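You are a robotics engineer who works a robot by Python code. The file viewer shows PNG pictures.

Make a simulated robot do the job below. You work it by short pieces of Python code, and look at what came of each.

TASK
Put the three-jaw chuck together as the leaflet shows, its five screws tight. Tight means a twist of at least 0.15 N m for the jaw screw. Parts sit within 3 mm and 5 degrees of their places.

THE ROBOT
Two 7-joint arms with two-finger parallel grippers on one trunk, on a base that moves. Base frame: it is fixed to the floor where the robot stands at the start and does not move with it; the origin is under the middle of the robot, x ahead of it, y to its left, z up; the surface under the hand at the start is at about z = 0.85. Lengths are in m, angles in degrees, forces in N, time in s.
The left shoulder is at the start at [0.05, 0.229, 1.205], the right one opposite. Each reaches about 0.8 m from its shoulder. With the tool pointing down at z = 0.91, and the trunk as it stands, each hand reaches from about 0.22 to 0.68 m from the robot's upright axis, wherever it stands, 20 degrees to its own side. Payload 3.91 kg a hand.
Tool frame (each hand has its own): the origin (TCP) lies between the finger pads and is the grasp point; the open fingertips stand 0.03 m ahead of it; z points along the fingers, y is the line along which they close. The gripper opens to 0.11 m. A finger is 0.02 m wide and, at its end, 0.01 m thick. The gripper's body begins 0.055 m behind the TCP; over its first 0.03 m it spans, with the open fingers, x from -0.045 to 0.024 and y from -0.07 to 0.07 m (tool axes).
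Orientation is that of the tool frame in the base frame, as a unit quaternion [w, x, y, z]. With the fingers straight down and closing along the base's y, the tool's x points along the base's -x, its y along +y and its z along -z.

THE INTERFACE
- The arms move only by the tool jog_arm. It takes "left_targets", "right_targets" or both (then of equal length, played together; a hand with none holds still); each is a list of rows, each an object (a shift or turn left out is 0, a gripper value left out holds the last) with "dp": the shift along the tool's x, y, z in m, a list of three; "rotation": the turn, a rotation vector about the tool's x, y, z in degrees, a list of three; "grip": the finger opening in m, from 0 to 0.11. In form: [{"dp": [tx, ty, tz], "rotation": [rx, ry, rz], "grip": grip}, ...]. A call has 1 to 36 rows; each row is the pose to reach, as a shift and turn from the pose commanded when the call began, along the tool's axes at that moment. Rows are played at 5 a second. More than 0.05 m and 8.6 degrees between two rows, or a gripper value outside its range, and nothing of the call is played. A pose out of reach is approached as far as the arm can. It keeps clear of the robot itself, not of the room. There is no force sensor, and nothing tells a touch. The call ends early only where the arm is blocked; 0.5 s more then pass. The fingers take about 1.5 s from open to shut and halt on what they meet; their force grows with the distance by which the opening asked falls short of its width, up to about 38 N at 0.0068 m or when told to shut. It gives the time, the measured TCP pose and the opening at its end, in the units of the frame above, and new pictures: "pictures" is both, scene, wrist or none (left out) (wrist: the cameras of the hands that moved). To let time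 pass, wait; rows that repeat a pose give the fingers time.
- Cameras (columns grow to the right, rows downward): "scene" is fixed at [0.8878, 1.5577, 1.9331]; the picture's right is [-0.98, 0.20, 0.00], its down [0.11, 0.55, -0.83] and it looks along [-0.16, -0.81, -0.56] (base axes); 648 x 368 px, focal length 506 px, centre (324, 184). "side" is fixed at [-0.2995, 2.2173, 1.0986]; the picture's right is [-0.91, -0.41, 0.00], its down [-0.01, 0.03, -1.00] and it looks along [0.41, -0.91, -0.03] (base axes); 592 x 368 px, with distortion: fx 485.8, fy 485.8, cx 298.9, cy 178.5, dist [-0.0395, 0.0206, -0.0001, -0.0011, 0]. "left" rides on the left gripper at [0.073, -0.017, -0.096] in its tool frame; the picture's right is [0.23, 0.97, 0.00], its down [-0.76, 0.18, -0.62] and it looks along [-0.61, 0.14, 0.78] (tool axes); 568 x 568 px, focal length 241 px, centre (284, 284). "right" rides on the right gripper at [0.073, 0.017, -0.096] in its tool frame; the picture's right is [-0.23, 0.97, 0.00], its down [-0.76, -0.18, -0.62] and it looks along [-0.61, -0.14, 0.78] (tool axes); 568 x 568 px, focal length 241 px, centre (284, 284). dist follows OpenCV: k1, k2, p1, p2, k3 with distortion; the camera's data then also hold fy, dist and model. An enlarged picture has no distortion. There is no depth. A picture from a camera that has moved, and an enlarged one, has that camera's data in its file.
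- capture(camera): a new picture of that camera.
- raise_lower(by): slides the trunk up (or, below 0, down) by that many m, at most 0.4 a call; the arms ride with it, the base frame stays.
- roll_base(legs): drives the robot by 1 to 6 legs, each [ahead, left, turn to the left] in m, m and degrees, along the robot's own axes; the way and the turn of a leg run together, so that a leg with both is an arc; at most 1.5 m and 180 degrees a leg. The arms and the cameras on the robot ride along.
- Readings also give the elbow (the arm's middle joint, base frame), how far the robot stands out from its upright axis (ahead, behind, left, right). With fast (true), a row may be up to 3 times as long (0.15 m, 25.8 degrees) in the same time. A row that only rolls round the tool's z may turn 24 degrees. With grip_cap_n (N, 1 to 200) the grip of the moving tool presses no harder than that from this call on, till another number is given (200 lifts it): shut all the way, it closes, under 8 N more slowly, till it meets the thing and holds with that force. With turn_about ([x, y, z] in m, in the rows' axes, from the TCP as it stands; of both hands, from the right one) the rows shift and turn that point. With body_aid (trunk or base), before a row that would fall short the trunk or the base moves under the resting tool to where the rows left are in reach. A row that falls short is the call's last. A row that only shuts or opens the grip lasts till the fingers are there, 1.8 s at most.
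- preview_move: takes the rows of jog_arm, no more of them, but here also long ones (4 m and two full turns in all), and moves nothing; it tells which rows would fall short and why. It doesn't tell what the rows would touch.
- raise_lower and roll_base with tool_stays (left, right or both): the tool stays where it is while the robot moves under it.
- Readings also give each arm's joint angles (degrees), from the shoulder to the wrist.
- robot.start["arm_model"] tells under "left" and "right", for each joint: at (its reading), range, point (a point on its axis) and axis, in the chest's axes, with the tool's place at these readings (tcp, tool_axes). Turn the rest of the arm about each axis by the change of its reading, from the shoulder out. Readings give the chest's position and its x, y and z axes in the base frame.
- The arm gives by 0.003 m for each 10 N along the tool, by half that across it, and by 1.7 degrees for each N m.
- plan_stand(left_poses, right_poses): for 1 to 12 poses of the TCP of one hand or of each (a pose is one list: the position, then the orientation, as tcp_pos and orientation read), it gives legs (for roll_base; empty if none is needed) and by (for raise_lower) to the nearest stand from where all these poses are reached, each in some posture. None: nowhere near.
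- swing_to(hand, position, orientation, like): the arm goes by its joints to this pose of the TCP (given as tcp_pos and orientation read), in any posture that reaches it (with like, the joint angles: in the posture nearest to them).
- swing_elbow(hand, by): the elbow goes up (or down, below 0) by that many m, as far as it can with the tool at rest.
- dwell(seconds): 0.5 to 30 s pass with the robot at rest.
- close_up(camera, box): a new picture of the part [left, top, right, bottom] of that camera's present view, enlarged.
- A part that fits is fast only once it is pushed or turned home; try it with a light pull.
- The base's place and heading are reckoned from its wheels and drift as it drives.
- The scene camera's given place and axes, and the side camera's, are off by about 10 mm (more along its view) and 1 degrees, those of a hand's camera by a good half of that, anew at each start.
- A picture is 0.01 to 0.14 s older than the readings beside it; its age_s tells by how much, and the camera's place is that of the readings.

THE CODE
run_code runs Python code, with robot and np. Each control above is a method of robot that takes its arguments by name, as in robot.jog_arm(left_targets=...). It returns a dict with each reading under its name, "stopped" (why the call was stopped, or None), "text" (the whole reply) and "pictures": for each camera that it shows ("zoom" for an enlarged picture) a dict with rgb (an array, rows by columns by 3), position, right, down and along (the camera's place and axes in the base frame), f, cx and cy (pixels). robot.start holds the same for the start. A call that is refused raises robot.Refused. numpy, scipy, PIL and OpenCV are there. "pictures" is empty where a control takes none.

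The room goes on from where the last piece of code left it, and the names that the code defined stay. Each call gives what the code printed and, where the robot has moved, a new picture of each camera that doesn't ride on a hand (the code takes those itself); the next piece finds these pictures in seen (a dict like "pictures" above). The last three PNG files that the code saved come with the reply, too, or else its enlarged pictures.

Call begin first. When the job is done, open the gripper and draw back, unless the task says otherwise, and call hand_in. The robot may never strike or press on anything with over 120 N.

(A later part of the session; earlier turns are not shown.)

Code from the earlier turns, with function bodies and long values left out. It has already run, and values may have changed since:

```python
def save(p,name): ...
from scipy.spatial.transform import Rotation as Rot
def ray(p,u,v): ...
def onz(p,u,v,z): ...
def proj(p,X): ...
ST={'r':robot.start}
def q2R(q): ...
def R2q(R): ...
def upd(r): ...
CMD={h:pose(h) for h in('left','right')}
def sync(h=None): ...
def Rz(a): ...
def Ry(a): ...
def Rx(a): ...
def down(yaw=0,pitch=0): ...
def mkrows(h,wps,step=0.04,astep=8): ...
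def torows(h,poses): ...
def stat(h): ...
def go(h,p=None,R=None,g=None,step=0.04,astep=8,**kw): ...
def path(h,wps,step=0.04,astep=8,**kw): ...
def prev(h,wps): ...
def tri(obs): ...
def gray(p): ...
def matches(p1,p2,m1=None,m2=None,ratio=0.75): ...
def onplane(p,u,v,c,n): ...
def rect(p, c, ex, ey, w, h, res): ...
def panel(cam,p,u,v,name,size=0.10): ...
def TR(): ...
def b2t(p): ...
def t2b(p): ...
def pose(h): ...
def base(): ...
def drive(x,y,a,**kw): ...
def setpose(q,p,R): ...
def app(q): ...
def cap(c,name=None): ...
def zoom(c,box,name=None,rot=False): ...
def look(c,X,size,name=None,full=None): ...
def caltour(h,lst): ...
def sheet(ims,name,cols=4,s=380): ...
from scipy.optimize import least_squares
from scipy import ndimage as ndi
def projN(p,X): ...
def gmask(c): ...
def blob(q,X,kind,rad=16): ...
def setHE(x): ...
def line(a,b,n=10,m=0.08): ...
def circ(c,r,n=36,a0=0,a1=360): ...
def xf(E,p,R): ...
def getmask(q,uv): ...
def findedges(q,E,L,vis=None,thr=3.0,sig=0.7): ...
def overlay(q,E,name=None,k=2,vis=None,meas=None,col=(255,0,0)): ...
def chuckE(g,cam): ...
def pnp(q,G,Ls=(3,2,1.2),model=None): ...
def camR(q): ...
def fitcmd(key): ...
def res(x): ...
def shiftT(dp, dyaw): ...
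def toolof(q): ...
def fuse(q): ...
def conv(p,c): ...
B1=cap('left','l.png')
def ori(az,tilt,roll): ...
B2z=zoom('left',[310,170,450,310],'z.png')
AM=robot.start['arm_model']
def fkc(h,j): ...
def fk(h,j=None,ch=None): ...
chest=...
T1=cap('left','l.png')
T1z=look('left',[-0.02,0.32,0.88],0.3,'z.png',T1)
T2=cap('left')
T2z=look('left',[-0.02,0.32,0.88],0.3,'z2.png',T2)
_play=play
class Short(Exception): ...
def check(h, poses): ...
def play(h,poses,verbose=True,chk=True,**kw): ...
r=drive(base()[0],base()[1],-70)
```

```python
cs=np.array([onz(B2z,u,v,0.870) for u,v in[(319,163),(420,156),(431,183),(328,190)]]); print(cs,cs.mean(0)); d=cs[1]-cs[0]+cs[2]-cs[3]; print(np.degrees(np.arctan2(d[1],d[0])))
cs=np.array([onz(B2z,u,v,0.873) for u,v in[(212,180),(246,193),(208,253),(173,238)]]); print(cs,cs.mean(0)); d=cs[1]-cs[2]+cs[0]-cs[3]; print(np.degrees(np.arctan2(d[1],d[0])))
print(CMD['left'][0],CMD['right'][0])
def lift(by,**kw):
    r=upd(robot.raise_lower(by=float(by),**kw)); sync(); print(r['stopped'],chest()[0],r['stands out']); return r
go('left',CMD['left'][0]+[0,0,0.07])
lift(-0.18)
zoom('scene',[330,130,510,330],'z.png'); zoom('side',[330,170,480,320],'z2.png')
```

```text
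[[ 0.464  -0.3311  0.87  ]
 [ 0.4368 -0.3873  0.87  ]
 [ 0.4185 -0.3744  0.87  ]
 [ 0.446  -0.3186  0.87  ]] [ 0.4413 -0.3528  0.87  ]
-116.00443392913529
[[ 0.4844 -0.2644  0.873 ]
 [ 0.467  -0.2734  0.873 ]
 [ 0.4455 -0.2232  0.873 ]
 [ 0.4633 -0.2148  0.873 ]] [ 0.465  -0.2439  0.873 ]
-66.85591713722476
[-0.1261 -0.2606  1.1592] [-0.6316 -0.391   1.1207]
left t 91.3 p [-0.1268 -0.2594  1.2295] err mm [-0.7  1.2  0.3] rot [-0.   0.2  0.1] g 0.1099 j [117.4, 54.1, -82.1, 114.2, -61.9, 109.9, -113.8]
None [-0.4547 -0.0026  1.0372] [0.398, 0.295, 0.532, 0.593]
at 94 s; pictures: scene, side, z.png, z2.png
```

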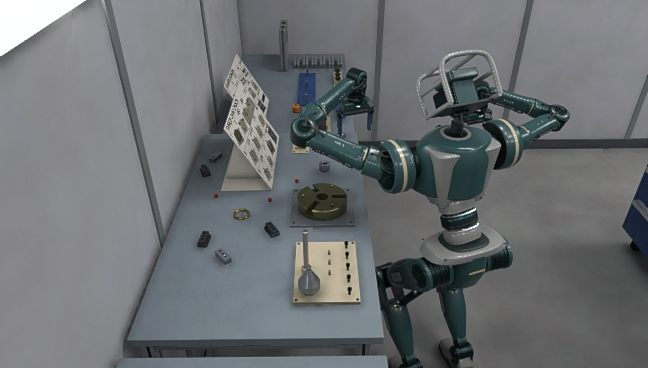

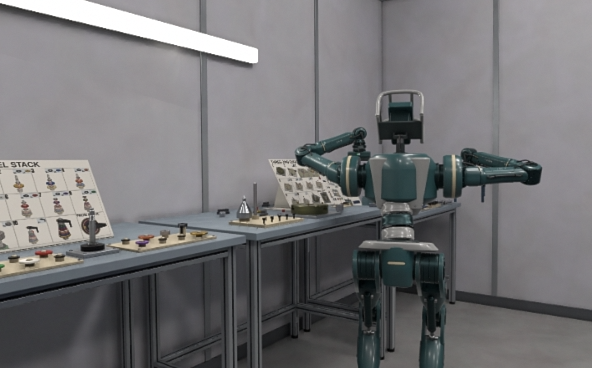

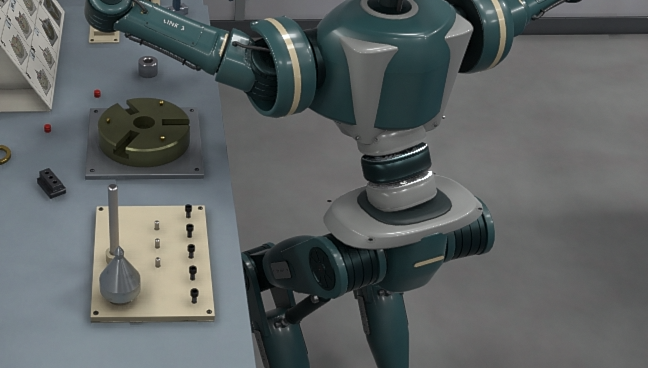

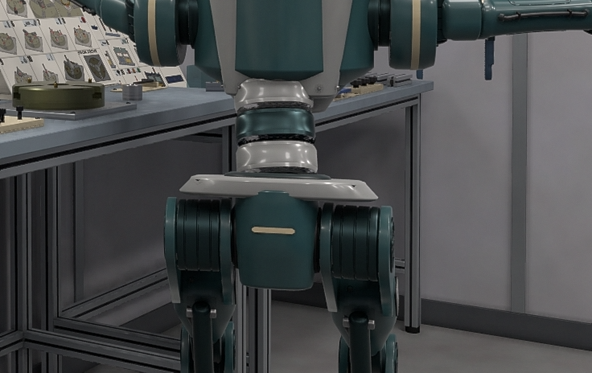

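```python
print('rib foot',tri([(B1,75,9),(B2z,262,393)]))
def seg_pts(a,b,n): return a+(b-a)*np.linspace(0,1,n)[:,None]
LB=np.array([0.187,0.85]); LT=np.array([0.343,1.114])
def d_seg2(P,a,b):
    t=np.clip((P-a)@(b-a)/((b-a)@(b-a)),0,1); return np.linalg.norm(P-(a+t[:,None]*(b-a)),axis=1)
def d_tri2(P,T):
    d=np.min([d_seg2(P,T[i],T[(i+1)%3]) for i in range(3)],0)
    s=np.array([(T[(i+1)%3][0]-T[i][0])*(P[:,1]-T[i][1])-(T[(i+1)%3][1]-T[i][1])*(P[:,0]-T[i][0]) for i in range(3)])
    return np.where((s>0).all(0)|(s<0).all(0),0,d)
def dist_env(P):
    xz=P[:,[0,2]]; dy=np.maximum(0,np.maximum(P[:,1]+0.113,-0.525-P[:,1]))
    D={'panel':np.hypot(d_seg2(xz,LB,LT),dy)-0.003}
    T=[LB,np.array([0.378,0.853]),LB+(LT-LB)*0.8]
    D['rib']=np.hypot(d_tri2(xz,T),np.minimum(abs(P[:,1]+0.215),abs(P[:,1]+0.42)))-0.005
    D['wall']=0.525-P[:,0]
    D['table']=np.hypot(np.maximum(P[:,2]-0.853,0),np.maximum(-0.168-P[:,0],0))
    D['chuck']=np.hypot(np.maximum(np.hypot(P[:,0],P[:,1])-0.09,0),np.maximum(P[:,2]-0.915,0))
    D['rod']=np.hypot(np.hypot(P[:,0]-0.052,P[:,1]-0.336),np.maximum(P[:,2]-1.013,0))-0.008
    return D
def body_pts(h,pts,p,R):
    sg=-1 if h=='left' else 1; w=pts[5]
    L=[(seg_pts(pts[1],pts[3],8),0.052,'upper'),(seg_pts(pts[3],w,10),0.043,'fore'),(pts[3:4],0.058,'elbow'),(w[None],0.05,'wrist'),(seg_pts(w,p-0.11*R[:,2],4),0.042,'flange')]
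    bx=np.array([[x,y,z] for x in(-0.04,0.02) for y in(-0.065,0,0.065) for z in(-0.06,-0.11)]); L.append((bx@R.T+p,0.006,'body'))
    L.append((np.array([[0.08,sg*0.018,-0.105]])@R.T+p,0.025,'cam'))
    return L
def clear(h,pts,p,R,detail=False):
    out=[]
    for P,r,n in body_pts(h,pts,p,R):
        for k,d in dist_env(P).items(): out.append((float(d.min()-r),n,k))
    out.sort(); return out[:4] if detail else out[0][0]
def ik(h,p,R,ch,j0,elbow=None,w=0.3):
    rg=np.array(AM[h]['range'])
    def f(j):
        pts,pp,RR=fk(h,j,ch); r=[(pp-p)*1000,np.degrees(Rot.from_matrix(RR@R.T).as_rotvec())*3,(j-j0)*0.002]
        if elbow is not None: r.append([(pts[3][2]-elbow)*1000*w])
        return np.concatenate(r)
    s=least_squares(f,np.clip(j0,rg[:,0]+3.1,rg[:,1]-3.1),bounds=(rg[:,0]+3,rg[:,1]-3),max_nfev=60); return s.x,np.linalg.norm(s.fun[:6])
# quick geometric search: the elbow on its circle
def geo(S,p,R,h='left'):
    w=p-0.19*R[:,2]; d=np.linalg.norm(w-S); a,b=0.311,0.301
    if d>0.603: return None
    u=(w-S)/d; l=(a*a-b*b+d*d)/(2*d); rr=np.sqrt(a*a-l*l); e1=np.cross([0,0,1],u); e1/=np.linalg.norm(e1); e2=np.cross(u,e1); out=[]
    for ph in(-20,0,20,40,60):
        e=S+u*l+rr*(e1*np.cos(np.radians(ph))+e2*np.sin(np.radians(ph)))
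        pts=np.array([S,S,S,e,e,w,w]); out.append((clear(h,pts,p,R),ph,round(d,3),clear(h,pts,p,R,True)[:2]))
    return max(out,key=lambda o:o[0])
for name,c,azs in(('slide',np.array([0.464,-0.241,0.866]),(-67,-80)),('jaw',np.array([0.4413,-0.3528,0.862]),(-75,-85,-95))):
    for az in azs:
        for tilt in(45,55,65):
            R=ori(az,tilt,180); p=c-0.018*R[:,2]
            for ys in(0.0,-0.06):
                g=geo(np.array([-0.105,ys,1.037]),p,R)
                if g: print(name,az,tilt,ys,round(g[0],3),g[1],g[2],[(round(a,3),b,c_) for a,b,c_ in g[3]])
```

```text
rib foot (array([ 0.3721, -0.1977,  0.853 ]), [0.33, 0.68])
slide -67 45 0.0 0.011 -20 0.523 [(0.011, 'body', 'wall'), (0.015, 'body', 'rib')]
slide -67 45 -0.06 0.011 -20 0.514 [(0.011, 'body', 'wall'), (0.015, 'body', 'rib')]
slide -67 55 0.0 0.016 -20 0.512 [(0.016, 'body', 'wall'), (0.017, 'body', 'rib')]
slide -67 55 -0.06 0.016 0 0.506 [(0.016, 'body', 'wall'), (0.017, 'body', 'rib')]
slide -67 65 0.0 0.004 -20 0.507 [(0.004, 'body', 'table'), (0.009, 'upper', 'chuck')]
slide -67 65 -0.06 0.004 0 0.502 [(0.004, 'body', 'table'), (0.011, 'body', 'rib')]
slide -80 45 0.0 -0.002 -20 0.552 [(-0.002, 'body', 'wall'), (0.024, 'cam', 'wall')]
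slide -80 45 -0.06 -0.002 -20 0.545 [(-0.002, 'body', 'wall'), (0.024, 'cam', 'wall')]
slide -80 55 0.0 0.0 -20 0.547 [(0.0, 'body', 'wall'), (0.019, 'body', 'table')]
slide -80 55 -0.06 0.0 -20 0.542 [(0.0, 'body', 'wall'), (0.017, 'upper', 'chuck')]
slide -80 65 0.0 0.002 -20 0.545 [(0.002, 'body', 'wall'), (0.004, 'body', 'table')]
slide -80 65 -0.06 0.002 -20 0.543 [(0.002, 'body', 'wall'), (0.004, 'body', 'table')]
jaw -75 45 0.0 -0.016 -20 0.551 [(-0.016, 'fore', 'panel'), (0.009, 'fore', 'rib')]
jaw -75 45 -0.06 -0.021 -20 0.531 [(-0.021, 'fore', 'panel'), (0.007, 'fore', 'rib')]
jaw -75 55 0.0 0.002 -20 0.539 [(0.002, 'fore', 'panel'), (0.008, 'wrist', 'rib')]
jaw -75 55 -0.06 -0.003 -20 0.521 [(-0.003, 'fore', 'panel'), (0.008, 'wrist', 'rib')]
jaw -75 65 0.0 -0.0 -20 0.533 [(-0.0, 'body', 'table'), (0.001, 'flange', 'rib')]
jaw -75 65 -0.06 -0.0 0 0.517 [(-0.0, 'body', 'table'), (0.001, 'flange', 'rib')]
jaw -85 45 0.0 -0.016 -20 0.573 [(-0.016, 'fore', 'panel'), (0.016, 'body', 'rib')]
jaw -85 45 -0.06 -0.018 -20 0.554 [(-0.018, 'fore', 'panel'), (0.016, 'body', 'rib')]
jaw -85 55 0.0 0.005 -20 0.565 [(0.005, 'fore', 'panel'), (0.005, 'body', 'rib')]
jaw -85 55 -0.06 -0.0 -20 0.548 [(-0.0, 'fore', 'panel'), (0.005, 'body', 'rib')]
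jaw -85 65 0.0 -0.0 -20 0.562 [(-0.0, 'body', 'table'), (0.0, 'body', 'rib')]
jaw -85 65 -0.06 -0.0 -20 0.547 [(-0.0, 'body', 'table'), (0.0, 'body', 'rib')]
jaw -95 45 0.0 -0.029 0 0.597 [(-0.029, 'fore', 'panel'), (0.003, 'body', 'wall')]
jaw -95 45 -0.06 -0.027 0 0.579 [(-0.027, 'fore', 'panel'), (0.003, 'body', 'wall')]
jaw -95 55 0.0 -0.006 -20 0.593 [(-0.006, 'fore', 'panel'), (0.002, 'body', 'wall')]
jaw -95 55 -0.06 -0.008 -20 0.577 [(-0.008, 'fore', 'panel'), (0.002, 'body', 'wall')]
jaw -95 65 0.0 -0.0 -20 0.593 [(-0.0, 'body', 'table'), (0.001, 'body', 'wall')]
jaw -95 65 -0.06 -0.0 -20 0.579 [(-0.0, 'body', 'table'), (0.001, 'body', 'wall')]
at 94 s; pictures: none, as the robot has not moved
```

```python
sz=zoom('side',[290,190,450,290],'z.png')
def onx(p,u,v,x):
    o,d=ray(p,u,v); return o+d*(x-o[0])/d[0]
def ony(p,u,v,y):
    o,d=ray(p,u,v); return o+d*(y-o[1])/d[1]
print(proj(sz,chest()[0]),proj(sz,[0,0,0.902]),proj(sz,[-0.168,0,0.85]),proj(sz,[-0.15,0,0.78]))
print(pose('left')[0],pose('right')[0])
zoom('scene',[310,65,400,140],'z2.png')
```

```text
[390.0555 -43.1711] [58.0514 55.8441] [170.8666 104.6653] [158.1828 160.0439]
[-0.1271 -0.2588  1.05  ] [-0.6314 -0.3905  0.9399]
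at 94 s; pictures: z.png, z2.png
```

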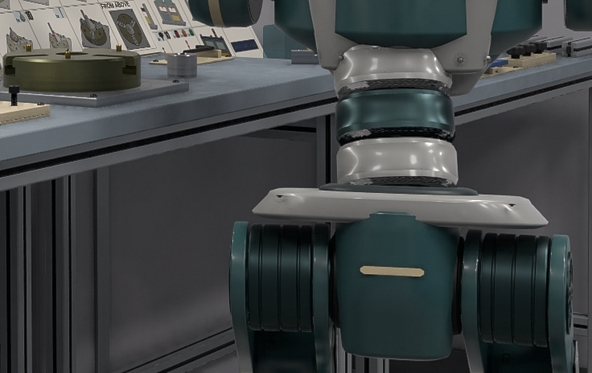

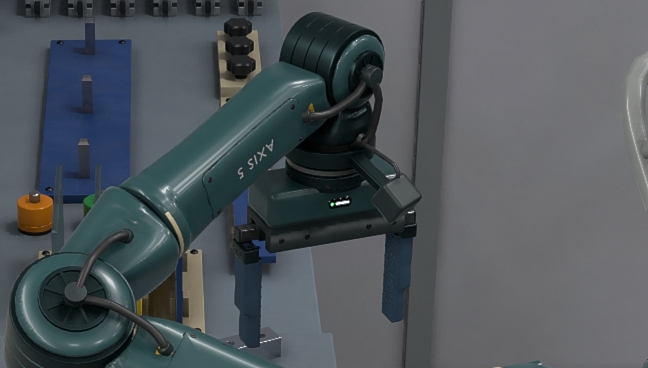

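```python
print(ony(sz,275,191,0.05),onx(sz,180,153,-0.15),onx(sz,180,106,-0.168),ony(sz,330,92,0.0))
t0=ST['r']['time']; r=drive(-0.37,0.0,base()[2]); print(ST['r']['time']-t0, chest()[0])
zoom('scene',[330,130,510,330],'z.png'); zoom('side',[270,160,450,290],'z2.png')
```

```text
[-0.3372  0.05    0.7655] [-0.15   -0.0534  0.7826] [-0.168  -0.0223  0.8463] [-0.3822  0.      0.8787]
None [ -0.3682   0.001  -70.1505]
1.5999999999999943 [-0.3691 -0.001   1.0376]
at 96 s; pictures: scene, side, z.png, z2.png
```

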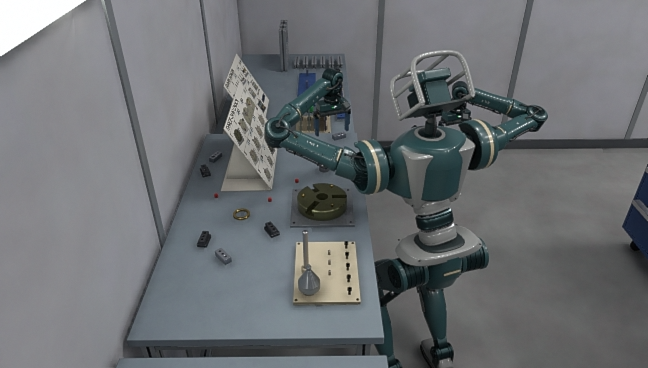

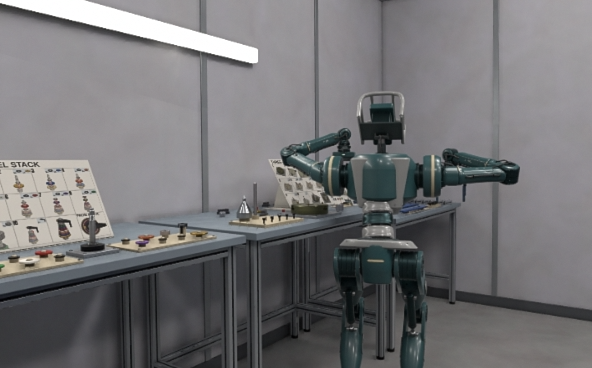

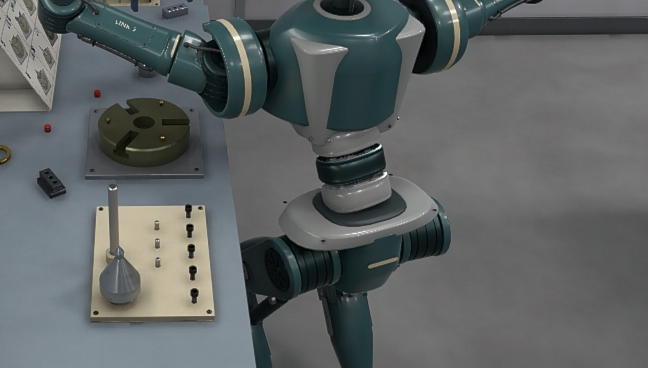

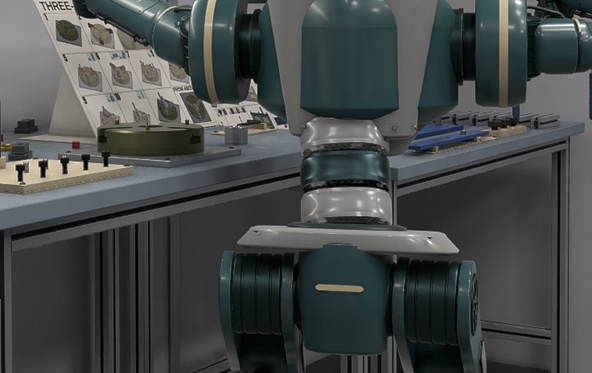

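```python
t0=ST['r']['time']; r=drive(-0.337,0.0,base()[2]); print(ST['r']['time']-t0, chest()[0])
def armstat(h):
    pts,p,R=fk(h); print('shoulder',pts[1],'elbow',pts[3],'wrist',pts[5],[(round(a,3),b,c) for a,b,c in clear(h,pts,p,R,True)],'chest z',chest()[0][2])
armstat('left'); print(pose('left'))
wp=[([0.05,-0.08,1.03],down(-45)),([0.08,0.0,1.0],down(-20))]
path('left',wp); armstat('left')
f=cap('left','l.png')
```

```text
stopped in leg 1: the robot was blocked (the scanner: something stands in the base's way); the commanded pose is now the measured one [ -0.3546  -0.     -70.2505]
2.700000000000003 [-0.3542 -0.0004  1.0385]
shoulder [-0.1219  0.0307  1.0385] elbow [ 0.163  -0.0506  1.1317] wrist [-0.027  -0.2566  1.2402] [(0.077, 'upper', 'chuck'), (0.114, 'elbow', 'panel'), (0.12, 'upper', 'panel'), (0.129, 'fore', 'panel')] chest z 1.0384539840976925
(array([-0.0261, -0.2568,  1.0498]), array([[-0.3409,  0.9401,  0.0042],
       [ 0.9401,  0.3409, -0.0047],
       [-0.0059,  0.0024, -1.    ]]))
Traceback (most recent call last):
  File "code37", line 7, in <module>
    path('left',wp); armstat('left')
    ~~~~^^^^^^^^^^^
  File "code3", line 55, in path
    def path(h,wps,step=0.04,astep=8,**kw): return play(h,mkrows(h,wps,step,astep),**kw)
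                                                   ~~~~^^^^^^^^^^^^^^^^^^^^^^^^^^^^^^^^^
  File "code31", line 15, in play
    if 'every row' not in t: raise Short(t)
                             ^^^^^^^^^^^^^^
Short: left hand would fall short: row 5, 6, 7, 8, 9 (row 5: joint 1, 6 at its end (1 is at the shoulder); short by 0.034 m and 5.0 degrees; another posture of the arm reaches the last pose; with body_aid the robot looks for a place from which the rows are in reach)
at 98 s; pictures: scene, side
```

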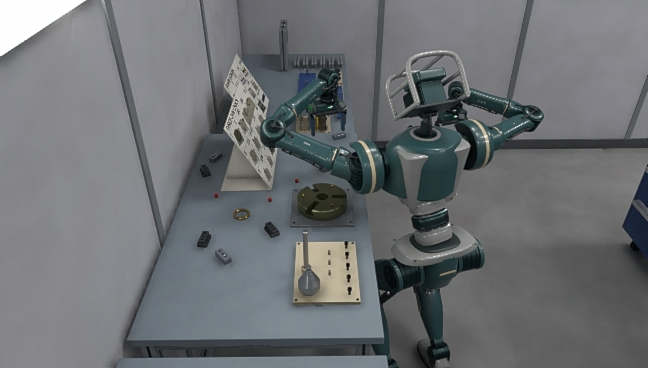

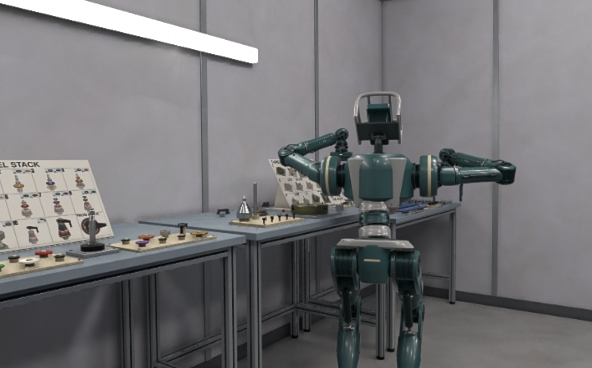

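```python
def sim(h,wps,verbose=True):
    j=np.array(ST['r'][h+'_joint angles']); ch=chest(); worst=(9,); 
    for p,R,g in mkrows(h,wps,0.03,8):
        j,e=ik(h,p,R,ch,j); c=clear(h,*fk(h,j,ch),True)[0]
        if c[0]<worst[0]: worst=c+(np.round(p,3),)
        if e>1: print('ik err',e,p,j)
    print('worst',worst,'end j',np.round(j),'elbow',fk(h,j,ch)[0][3]); return worst
wp=[([0.13,-0.17,1.04],down(-50,15)),([0.22,0.0,1.02],down(-20,20)),([0.28,0.08,0.98],down(0,15))]
sim('left',wp); print(check('left',mkrows('left',wp)))
```

```text
worst (0.03219338336948712, 'elbow', 'rod', array([0.25, 0.04, 1.  ])) end j [  75.  135.  -63.  111.  -86.   91. -131.] elbow [0.03   0.2945 1.1001]
every row is in reach
at 98 s; pictures: scene, side
```

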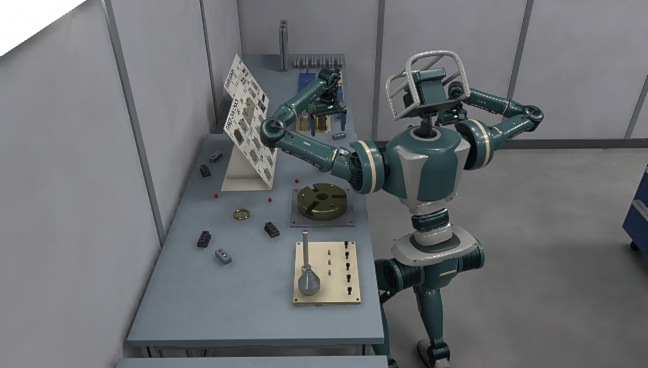

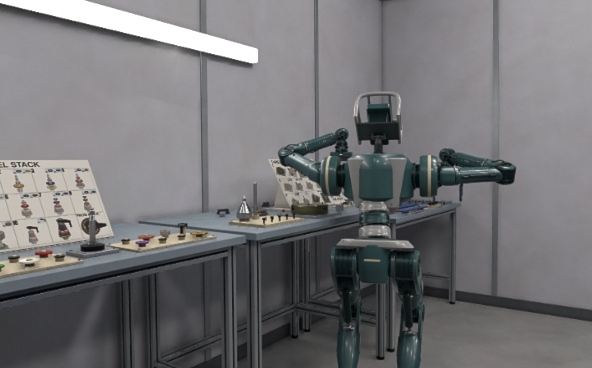

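```python
r=drive(-0.357,-0.055,base()[2]); armstat('left')
sim('left',wp); print(check('left',mkrows('left',wp)))
```

```text
None [ -0.3594  -0.0514 -70.3505]
shoulder [-0.1247 -0.0243  1.0378] elbow [ 0.16   -0.1064  1.1312] wrist [-0.0307 -0.3121  1.2395] [(0.076, 'upper', 'chuck'), (0.105, 'elbow', 'panel'), (0.111, 'upper', 'panel'), (0.12, 'fore', 'panel')] chest z 1.0377539840976926
ik err 5.584363475248728 [ 0.0901 -0.2057  1.0422] [ 167.       84.649  -126.6164  126.4438  -70.1144  112.     -122.3221]
ik err 26.452816108386333 [ 0.1101 -0.1878  1.0411] [ 167.       88.6862 -125.9334  126.4082  -74.3847  112.     -123.2331]
worst (0.032115835116665596, 'elbow', 'rod', array([0.25, 0.04, 1.  ])) end j [  88.  137.  -66.  108.  -92.  100. -140.] elbow [0.0126 0.254  1.0516]
left hand would fall short: row 5, 6, 7, 8, 9, 10, 11, 12, 13, 14 (row 5: joint 1, 6 at its end (1 is at the shoulder); short by 0.007 m and 1.0 degrees; another posture of the arm reaches the last pose; with body_aid the robot looks for a place from which the rows are in reach)
at 100 s; pictures: scene, side
```

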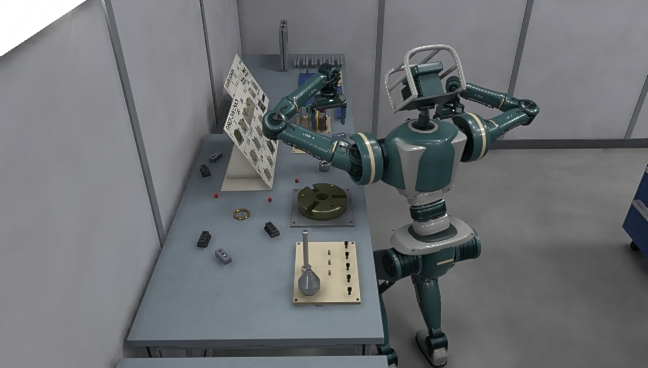

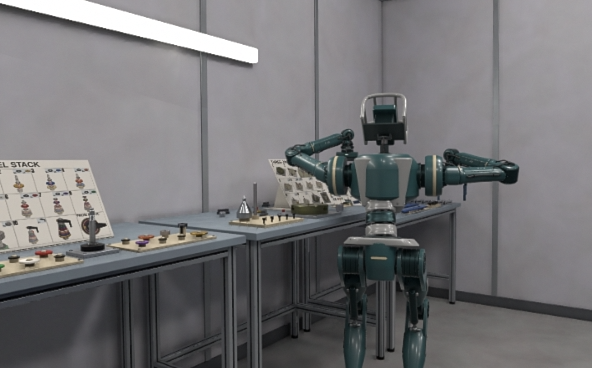

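```python
def tipclear(wps,h='left',g=0.11):
    w=9
    for p,R,_ in mkrows(h,wps,0.02,5):
        P=np.array([[x,y,z] for x in(-.01,.01) for y in(-g/2-.012,g/2+.012) for z in(0.03,-0.03)])@R.T+p
        D=dist_env(P); w=min(w,min(d.min() for k,d in D.items()))
    return w
for wp in([([0.05,-0.31,0.99],down(-65,10)),([0.14,-0.19,0.99],down(-50,15)),([0.22,-0.02,0.98],down(-20,15)),([0.28,0.03,0.97],down(0,10))],
          [([0.08,-0.31,1.02],down(-60,20)),([0.16,-0.19,1.02],down(-45,20)),([0.24,-0.02,1.0],down(-20,20)),([0.28,0.03,0.97],down(0,10))]):
    sim('left',wp); print(tipclear(wp),check('left',mkrows('left',wp)))
```

```text
worst (0.04749228442333838, 'elbow', 'rod', array([ 0.24 , -0.003,  0.977])) end j [ 101.  126.  -71.  107.  -96.  112. -133.] elbow [0.0647 0.2207 1.0129]
0.026942617854364713 every row is in reach
worst (0.050035039499116855, 'elbow', 'rod', array([0.28, 0.03, 0.97])) end j [ 101.  126.  -71.  107.  -96.  112. -133.] elbow [0.0647 0.2207 1.0129]
0.026142383429935807 every row is in reach
at 100 s; pictures: scene, side
```

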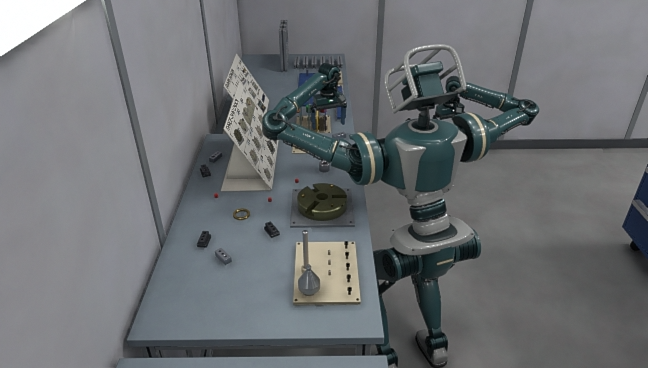

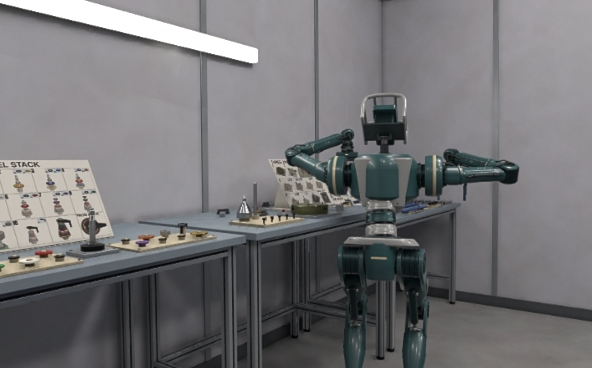

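```python
for w in wp:
    path('left',[(w[0],w[1],0.05)]); armstat('left')
F1=cap('left','l.png')
```

```text
left t 100.7 p [ 0.0797 -0.3106  1.0189] err mm [-0.3 -0.6 -1.1] rot [0.1 0.1 0.2] g 0.0506 j [116.1, 74.4, -85.6, 122.5, -85.0, 100.6, -121.9]
shoulder [-0.1248 -0.0244  1.0394] elbow [ 0.182  -0.0107  1.0859] wrist [ 0.0473 -0.2548  1.1984] [(0.078, 'upper', 'chuck'), (0.1, 'elbow', 'panel'), (0.106, 'upper', 'panel'), (0.115, 'fore', 'panel')] chest z 1.0393539840976924
left t 101.9 p [ 0.1614 -0.1892  1.0207] err mm [1.4 0.8 0.7] rot [-0.4  0.3 -0.1] g 0.0506 j [119.3, 97.7, -79.4, 125.8, -85.8, 111.9, -128.9]
shoulder [-0.1249 -0.024   1.034 ] elbow [0.1593 0.1012 1.0264] wrist [ 0.1147 -0.1406  1.1993] [(0.062, 'upper', 'chuck'), (0.086, 'body', 'panel'), (0.091, 'elbow', 'chuck'), (0.103, 'body', 'rib')] chest z 1.0339539840976926
left t 103.3 p [ 0.2376 -0.0215  0.9996] err mm [-2.4 -1.5 -0.4] rot [-0.3  0.4 -0.1] g 0.0506 j [92.7, 130.5, -62.9, 121.9, -88.9, 100.4, -139.7]
shoulder [-0.1221 -0.0241  1.0443] elbow [0.0465 0.2368 1.0445] wrist [0.1798 0.0027 1.178 ] [(0.038, 'elbow', 'rod'), (0.044, 'upper', 'rod'), (0.053, 'fore', 'rod'), (0.067, 'body', 'panel')] chest z 1.0443539840976925
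left t 104.4 p [0.2797 0.0306 0.9693] err mm [-0.3  0.6 -0.7] rot [0.  0.1 0. ] g 0.0506 j [84.8, 130.7, -68.0, 107.9, -88.5, 99.5, -132.4]
shoulder [-0.1223 -0.024   1.0449] elbow [0.0466 0.2356 1.0694] wrist [0.2492 0.0308 1.1553] [(0.049, 'elbow', 'rod'), (0.055, 'upper', 'rod'), (0.064, 'fore', 'rod'), (0.071, 'body', 'panel')] chest z 1.0448539840976925
at 104 s; pictures: scene, side, l.png
```

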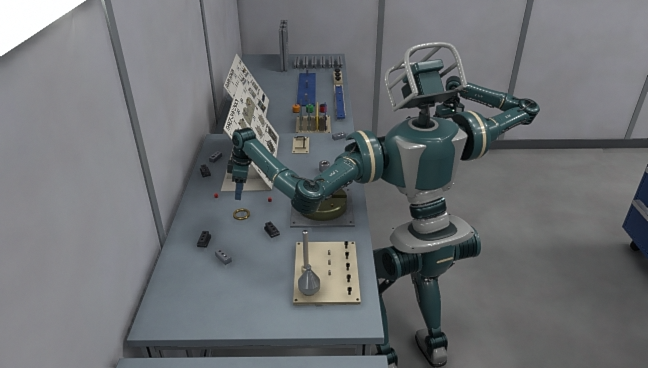

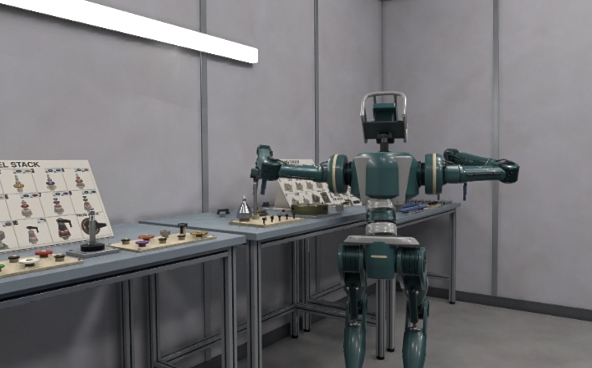

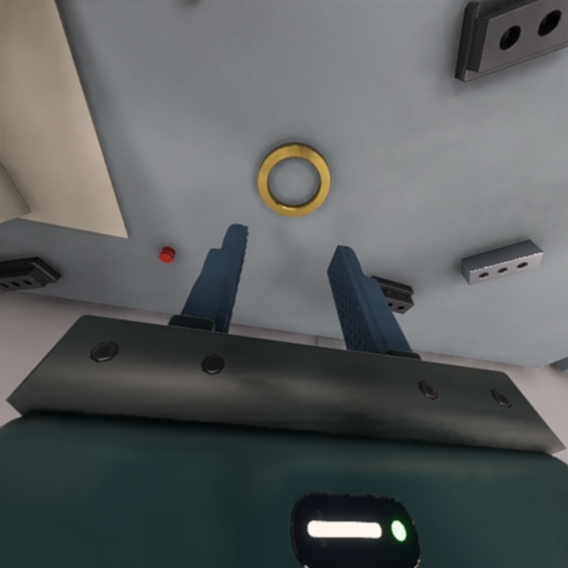

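```python
print('base corner',onz(F1,128,238,0.8537),'was (0.3819,-0.114)'); print('cap',onz(F1,167,255,0.858),'ring',onz(F1,294,179,0.857),'slide1 h1',onz(F1,510,38,0.873),'was 0.1787 0.1182')
wp=[([0.34,0.04,0.98],down(60,0)),([0.39,-0.02,0.96],ori(-80,35,180))]
sim('left',wp); print(tipclear(wp,g=0.05),check('left',mkrows('left',wp)))
path('left',wp); armstat('left')
F2=cap('left','l.png')
```

```text
base corner [ 0.3789 -0.1171  0.8537] was (0.3819,-0.114)
cap [ 0.3888 -0.079   0.858 ] ring [0.2795 0.0311 0.857 ] slide1 h1 [0.1789 0.1159 0.873 ] was 0.1787 0.1182
worst (0.045792876065843376, 'cam', 'panel', array([0.347, 0.031, 0.977])) end j [ 93. 118. -77.  74. -68.  83. -53.] elbow [0.0995 0.1934 1.0422]
0.07668967430781981 every row is in reach
left t 107.7 p [ 0.392  -0.0184  0.9592] err mm [ 2.   1.6 -0.8] rot [-0.1  0.2  0. ] g 0.0506 j [82.1, 118.7, -74.5, 72.4, -59.9, 79.3, -55.9]
shoulder [-0.1244 -0.0232  1.0433] elbow [0.0958 0.1947 1.0667] wrist [0.3735 0.0906 1.1155] [(0.066, 'body', 'wall'), (0.08, 'upper', 'chuck'), (0.089, 'cam', 'wall'), (0.09, 'cam', 'panel')] chest z 1.0433539840976924
at 108 s; pictures: scene, side, l.png
```

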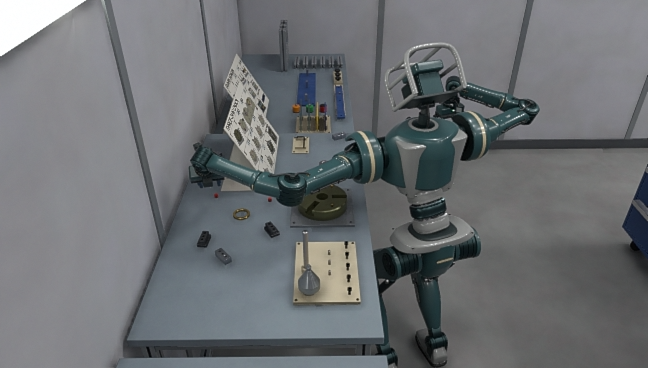

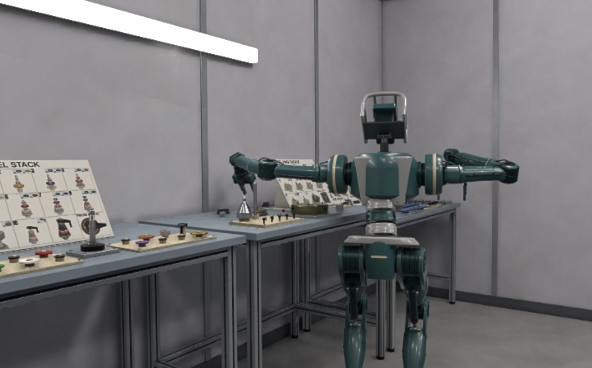

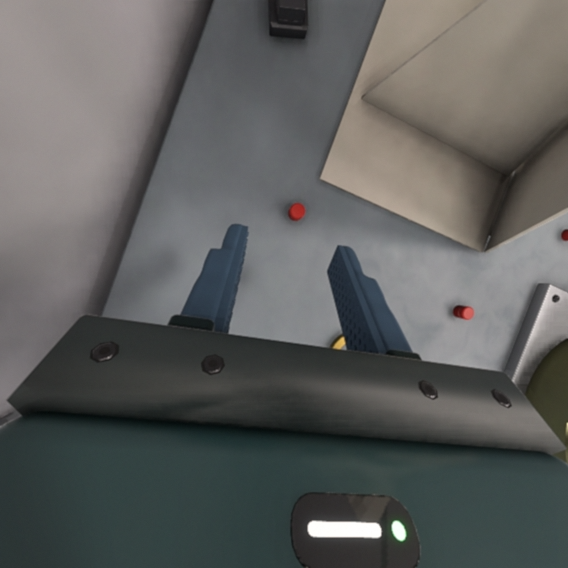

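```python
c1=look('left',[0.39,-0.078,0.857],0.05,'z.png',F2)
print('rib foot',onz(F2,362,98,0.853),'rib edge',ony(F2,485,0,-0.2),'base corner',onz(F2,320,179,0.853),'table back',onz(F2,213,0,0.85),onz(F2,103,318,0.85))
print('cap',tri([(F1,167,255),(F2,296.5,211.5)]))
zoom('scene',[160,110,300,230],'z2.png')
```

```text
rib foot [ 0.37   -0.1999  0.853 ] rib edge [ 0.343  -0.2     0.9482] base corner [ 0.3807 -0.1164  0.853 ] table back [ 0.5175 -0.2174  0.85  ] [0.5156 0.0665 0.85  ]
cap (array([ 0.3911, -0.0799,  0.8558]), [0.12, 0.13])
at 108 s; pictures: z.png, z2.png
```

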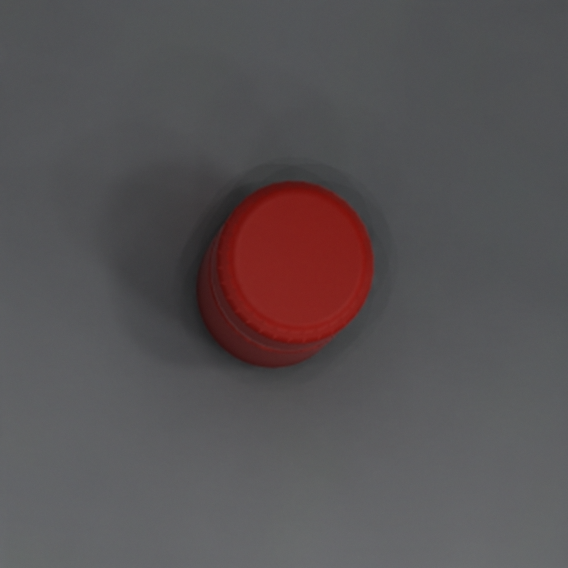

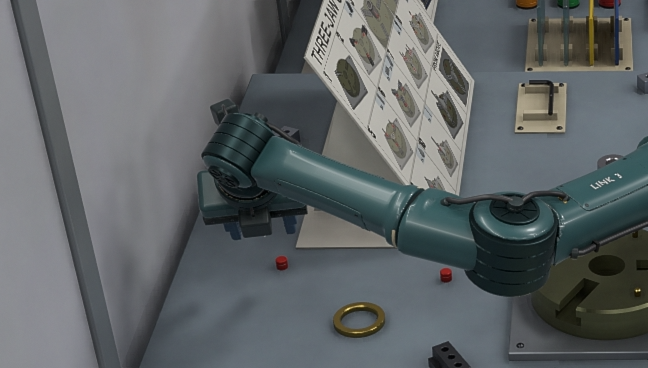

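```python
def tcp_at(tip,R): return np.array(tip)-0.03*R[:,2]
def fused(h):
    q=cap(h); return toolof(q)+(q,)
R=ori(-80,8,180)
wp=[(tcp_at([0.391,-0.076,0.885],R),R,0.04)]
sim('left',wp+[(tcp_at([0.391,-0.08,0.854],R),R)]); path('left',wp)
q=cap('left'); c2=look('left',[0.39,-0.078,0.865],0.09,'z.png',q); print(toolof(q)[0],CMD['left'][0])
def redc(q):
    im=q['rgb'].astype(float); m=ndi.binary_fill_holes((im[...,0]>1.6*im[...,1])&(im[...,0]>50)); lab,n=ndi.label(m); i=np.argmax(ndi.sum(m,lab,range(1,n+1)))+1
    ys,xs=np.nonzero(lab==i); return xs.mean()+.5,ys.mean()+.5
print(tri([(c1,*redc(c1)),(c2,*redc(c2))]),onz(c2,*redc(c2),0.856))
```

```text
worst (0.027320246607727278, 'wrist', 'panel', array([ 0.39 , -0.072,  0.915])) end j [ 67. 105. -70.  74. -79.  83. -40.] elbow [0.1445 0.1296 1.0725]
left t 109.0 p [ 0.3898 -0.0708  0.9145] err mm [-0.5  1.1 -0.3] rot [-0.1 -0.1 -0. ] g 0.0404 j [64.9, 105.4, -63.3, 73.2, -79.3, 87.9, -40.2]
[ 0.3897 -0.0715  0.9145] [ 0.3903 -0.0719  0.9147]
(array([ 0.3904, -0.079 ,  0.8575]), [5.75, 3.09]) [ 0.3896 -0.0786  0.856 ]
at 109 s; pictures: scene, side, z.png
```

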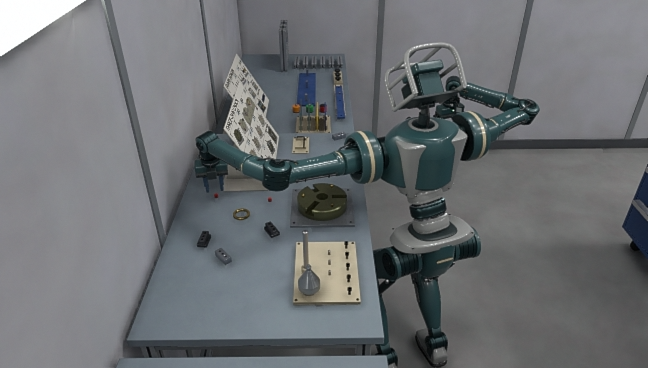

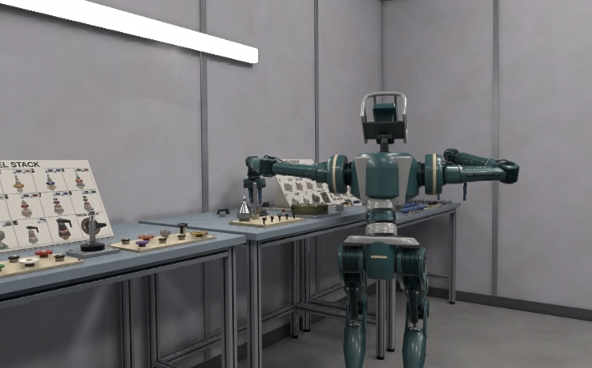

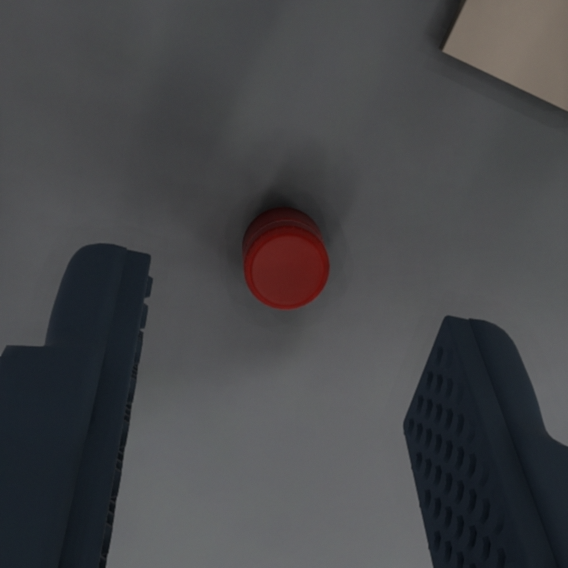

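```python
def fingerE(q):
    p,R=toolof(q); g=q['g']; Es=[]
    for s in(-1,1):
        y=s*g/2; Es+=[line([.01,y,-.02],[.01,y,.03],26,0),line([-.01,y,-.02],[-.01,y,.03],26,0),line([-.01,y,.03],[.01,y,.03],11,0)]
    return xf(np.vstack(Es),p,R)
overlay(c2,fingerE(c2),'o.png',col=(0,255,0))
def grip(h,w,cap_n=None,n=1):
    kw={} if cap_n is None else {'grip_cap_n':cap_n}
    r=play(h,[(CMD[h][0],CMD[h][1],w)]*n,verbose=False,chk=False,**kw); print(h,'grip',r[h+'_grip_width']); return r[h+'_grip_width']
go('left',tcp_at([0.3903,-0.079,0.854],R),R,step=0.01)
grip('left',0,12,2)
q=cap('left'); c3=look('left',[0.39,-0.078,0.865],0.09,'z.png',q)
```

```text
left t 110.1 p [ 0.3897 -0.0752  0.8836] err mm [ 0.2 -0.3 -0.2] rot [-0.2 -0.  -0. ] g 0.0404 j [63.8, 105.3, -68.4, 74.1, -77.3, 81.9, -40.4]
left grip 0.0134
at 113 s; pictures: scene, side, o.png, z.png
```

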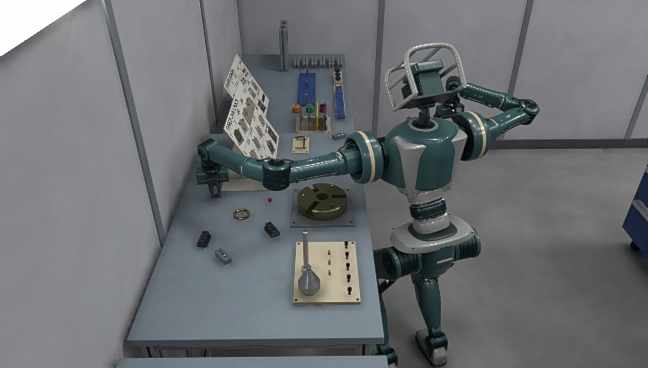

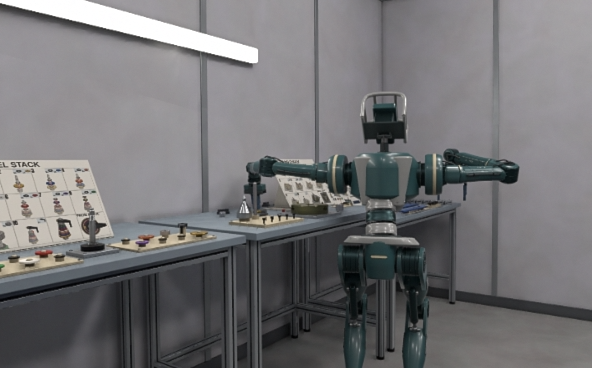

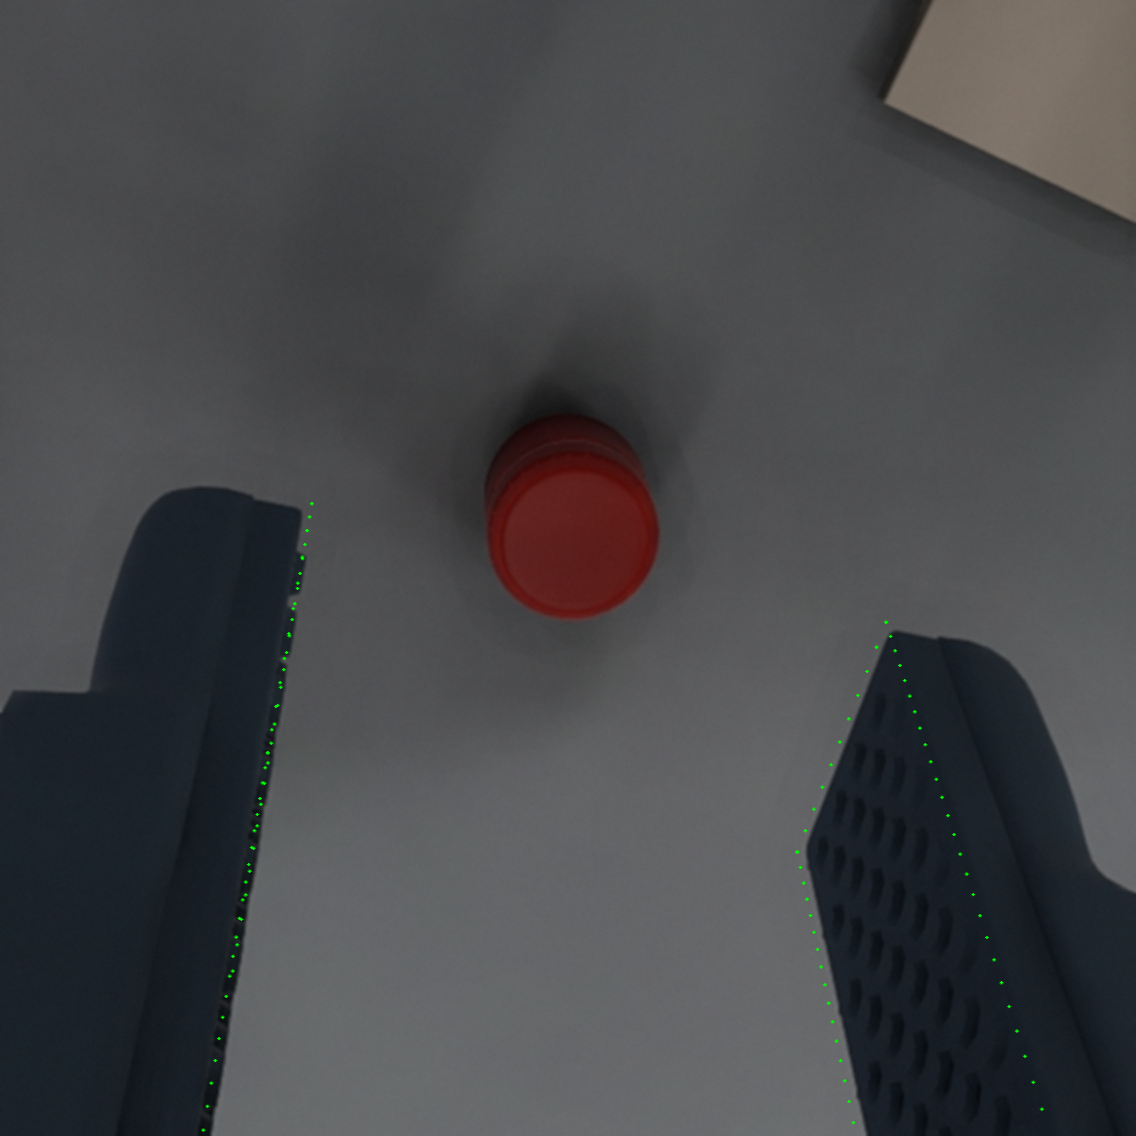

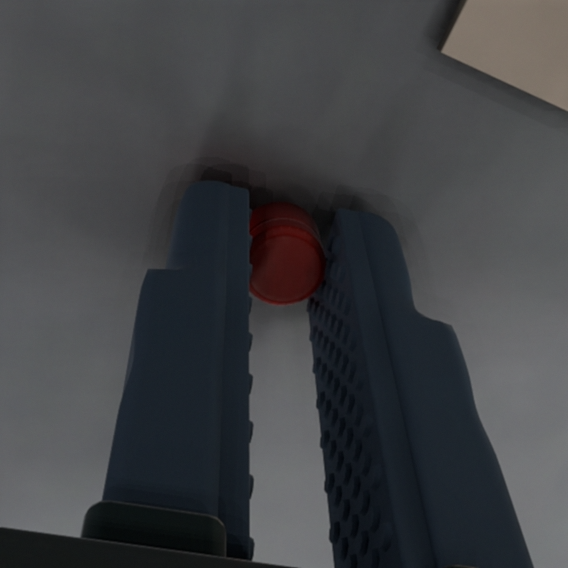

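```python
R2=ori(-60,8,180)
wp=[(tcp_at([0.39,-0.07,0.90],R),R),(tcp_at([0.33,0.02,0.90],R),R),(tcp_at([0.215,0.025,0.90],R2),R2)]
sim('left',wp+[(tcp_at([0.215,0.025,0.854],R2),R2)]); print(check('left',mkrows('left',wp)))
path('left',wp); armstat('left'); q=cap('left','l.png')
```

```text
worst (0.029524382304506075, 'body', 'panel', array([ 0.389, -0.066,  0.93 ])) end j [ 77. 143. -83. 121. -79.  76. -12.] elbow [-0.0137  0.2613  1.1009]
every row is in reach
left t 114.9 p [0.2125 0.0318 0.9308] err mm [-0.4  3.2  1. ] rot [-0.1  0.3 -0.2] g 0.0134 j [74.6, 144.7, -74.4, 119.6, -73.9, 81.7, -13.5]
shoulder [-0.125  -0.0237  1.0467] elbow [-0.0206  0.2605  1.1161] wrist [0.1994 0.0557 1.1179] [(0.077, 'cam', 'panel'), (0.078, 'body', 'chuck'), (0.081, 'elbow', 'rod'), (0.085, 'upper', 'chuck')] chest z 1.0466539840976925
at 115 s; pictures: scene, side, l.png
```

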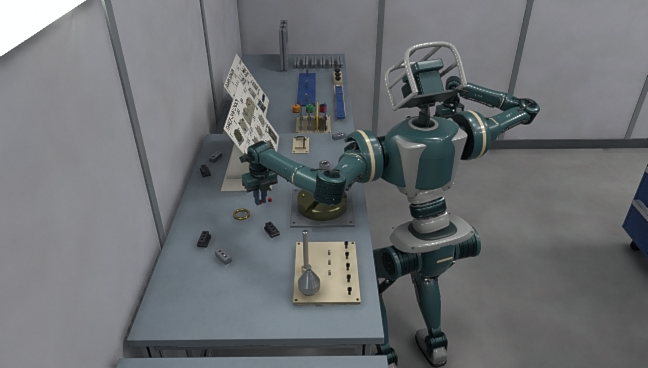

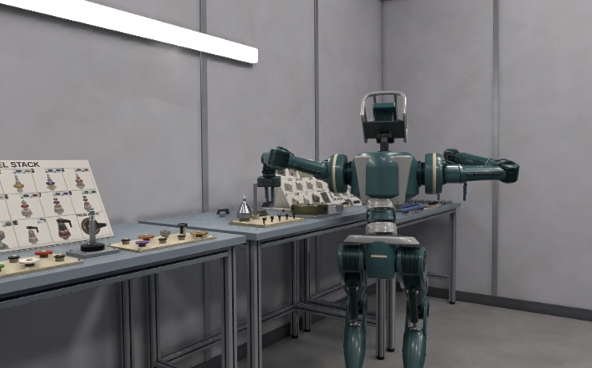

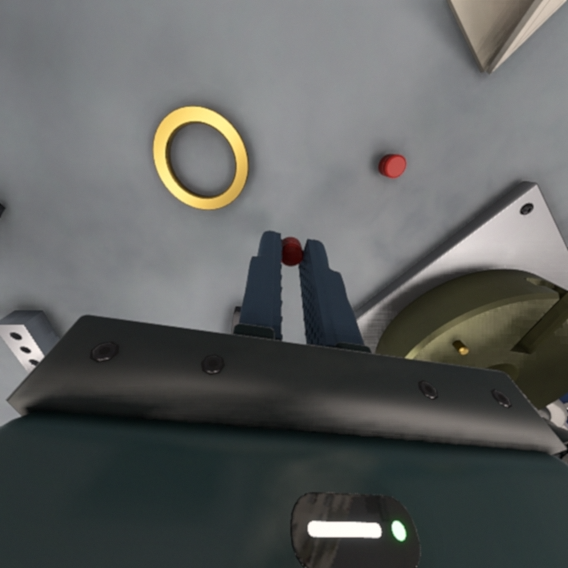

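```python
go('left',tcp_at([0.213,0.02,0.862],R2),R2,step=0.015)
go('left',tcp_at([0.213,0.02,0.8537],R2),R2,step=0.005)
grip('left',0.026,None,2)
go('left',tcp_at([0.213,0.02,0.90],R2),R2,step=0.015)
q=cap('left','l.png')
R=ori(-67,55,180)
wp=[([0.34,0.04,0.96],ori(-67,30,180),0.05),([0.385,-0.05,0.94],R,0.05)]
sim('left',wp); print(check('left',mkrows('left',wp)),tipclear(wp,g=0.05))
```

```text
left t 115.9 p [0.2103 0.0251 0.8912] err mm [-0.7  1.5 -0.6] rot [-0.2  0.3  0.2] g 0.0134 j [75.1, 143.5, -81.4, 121.7, -78.2, 75.7, -11.5]
left t 116.7 p [0.2118 0.0246 0.8832] err mm [ 0.9  1.  -0.3] rot [-0.1  0.2  0.2] g 0.0134 j [75.3, 143.3, -83.0, 121.8, -79.2, 74.4, -11.4]
left grip 0.0253
left t 118.6 p [0.2097 0.0234 0.9301] err mm [-1.2 -0.2  0.3] rot [-0.1  0.2  0.2] g 0.0253 j [73.1, 144.4, -72.8, 120.4, -72.8, 81.3, -11.8]
worst (0.036221352899986035, 'elbow', 'rod', array([ 0.363, -0.005,  0.95 ])) end j [103. 128. -91.  89. -62.  56. -46.] elbow [0.0574 0.2243 1.004 ]
every row is in reach 0.04956230963251618
at 119 s; pictures: scene, side, l.png
```

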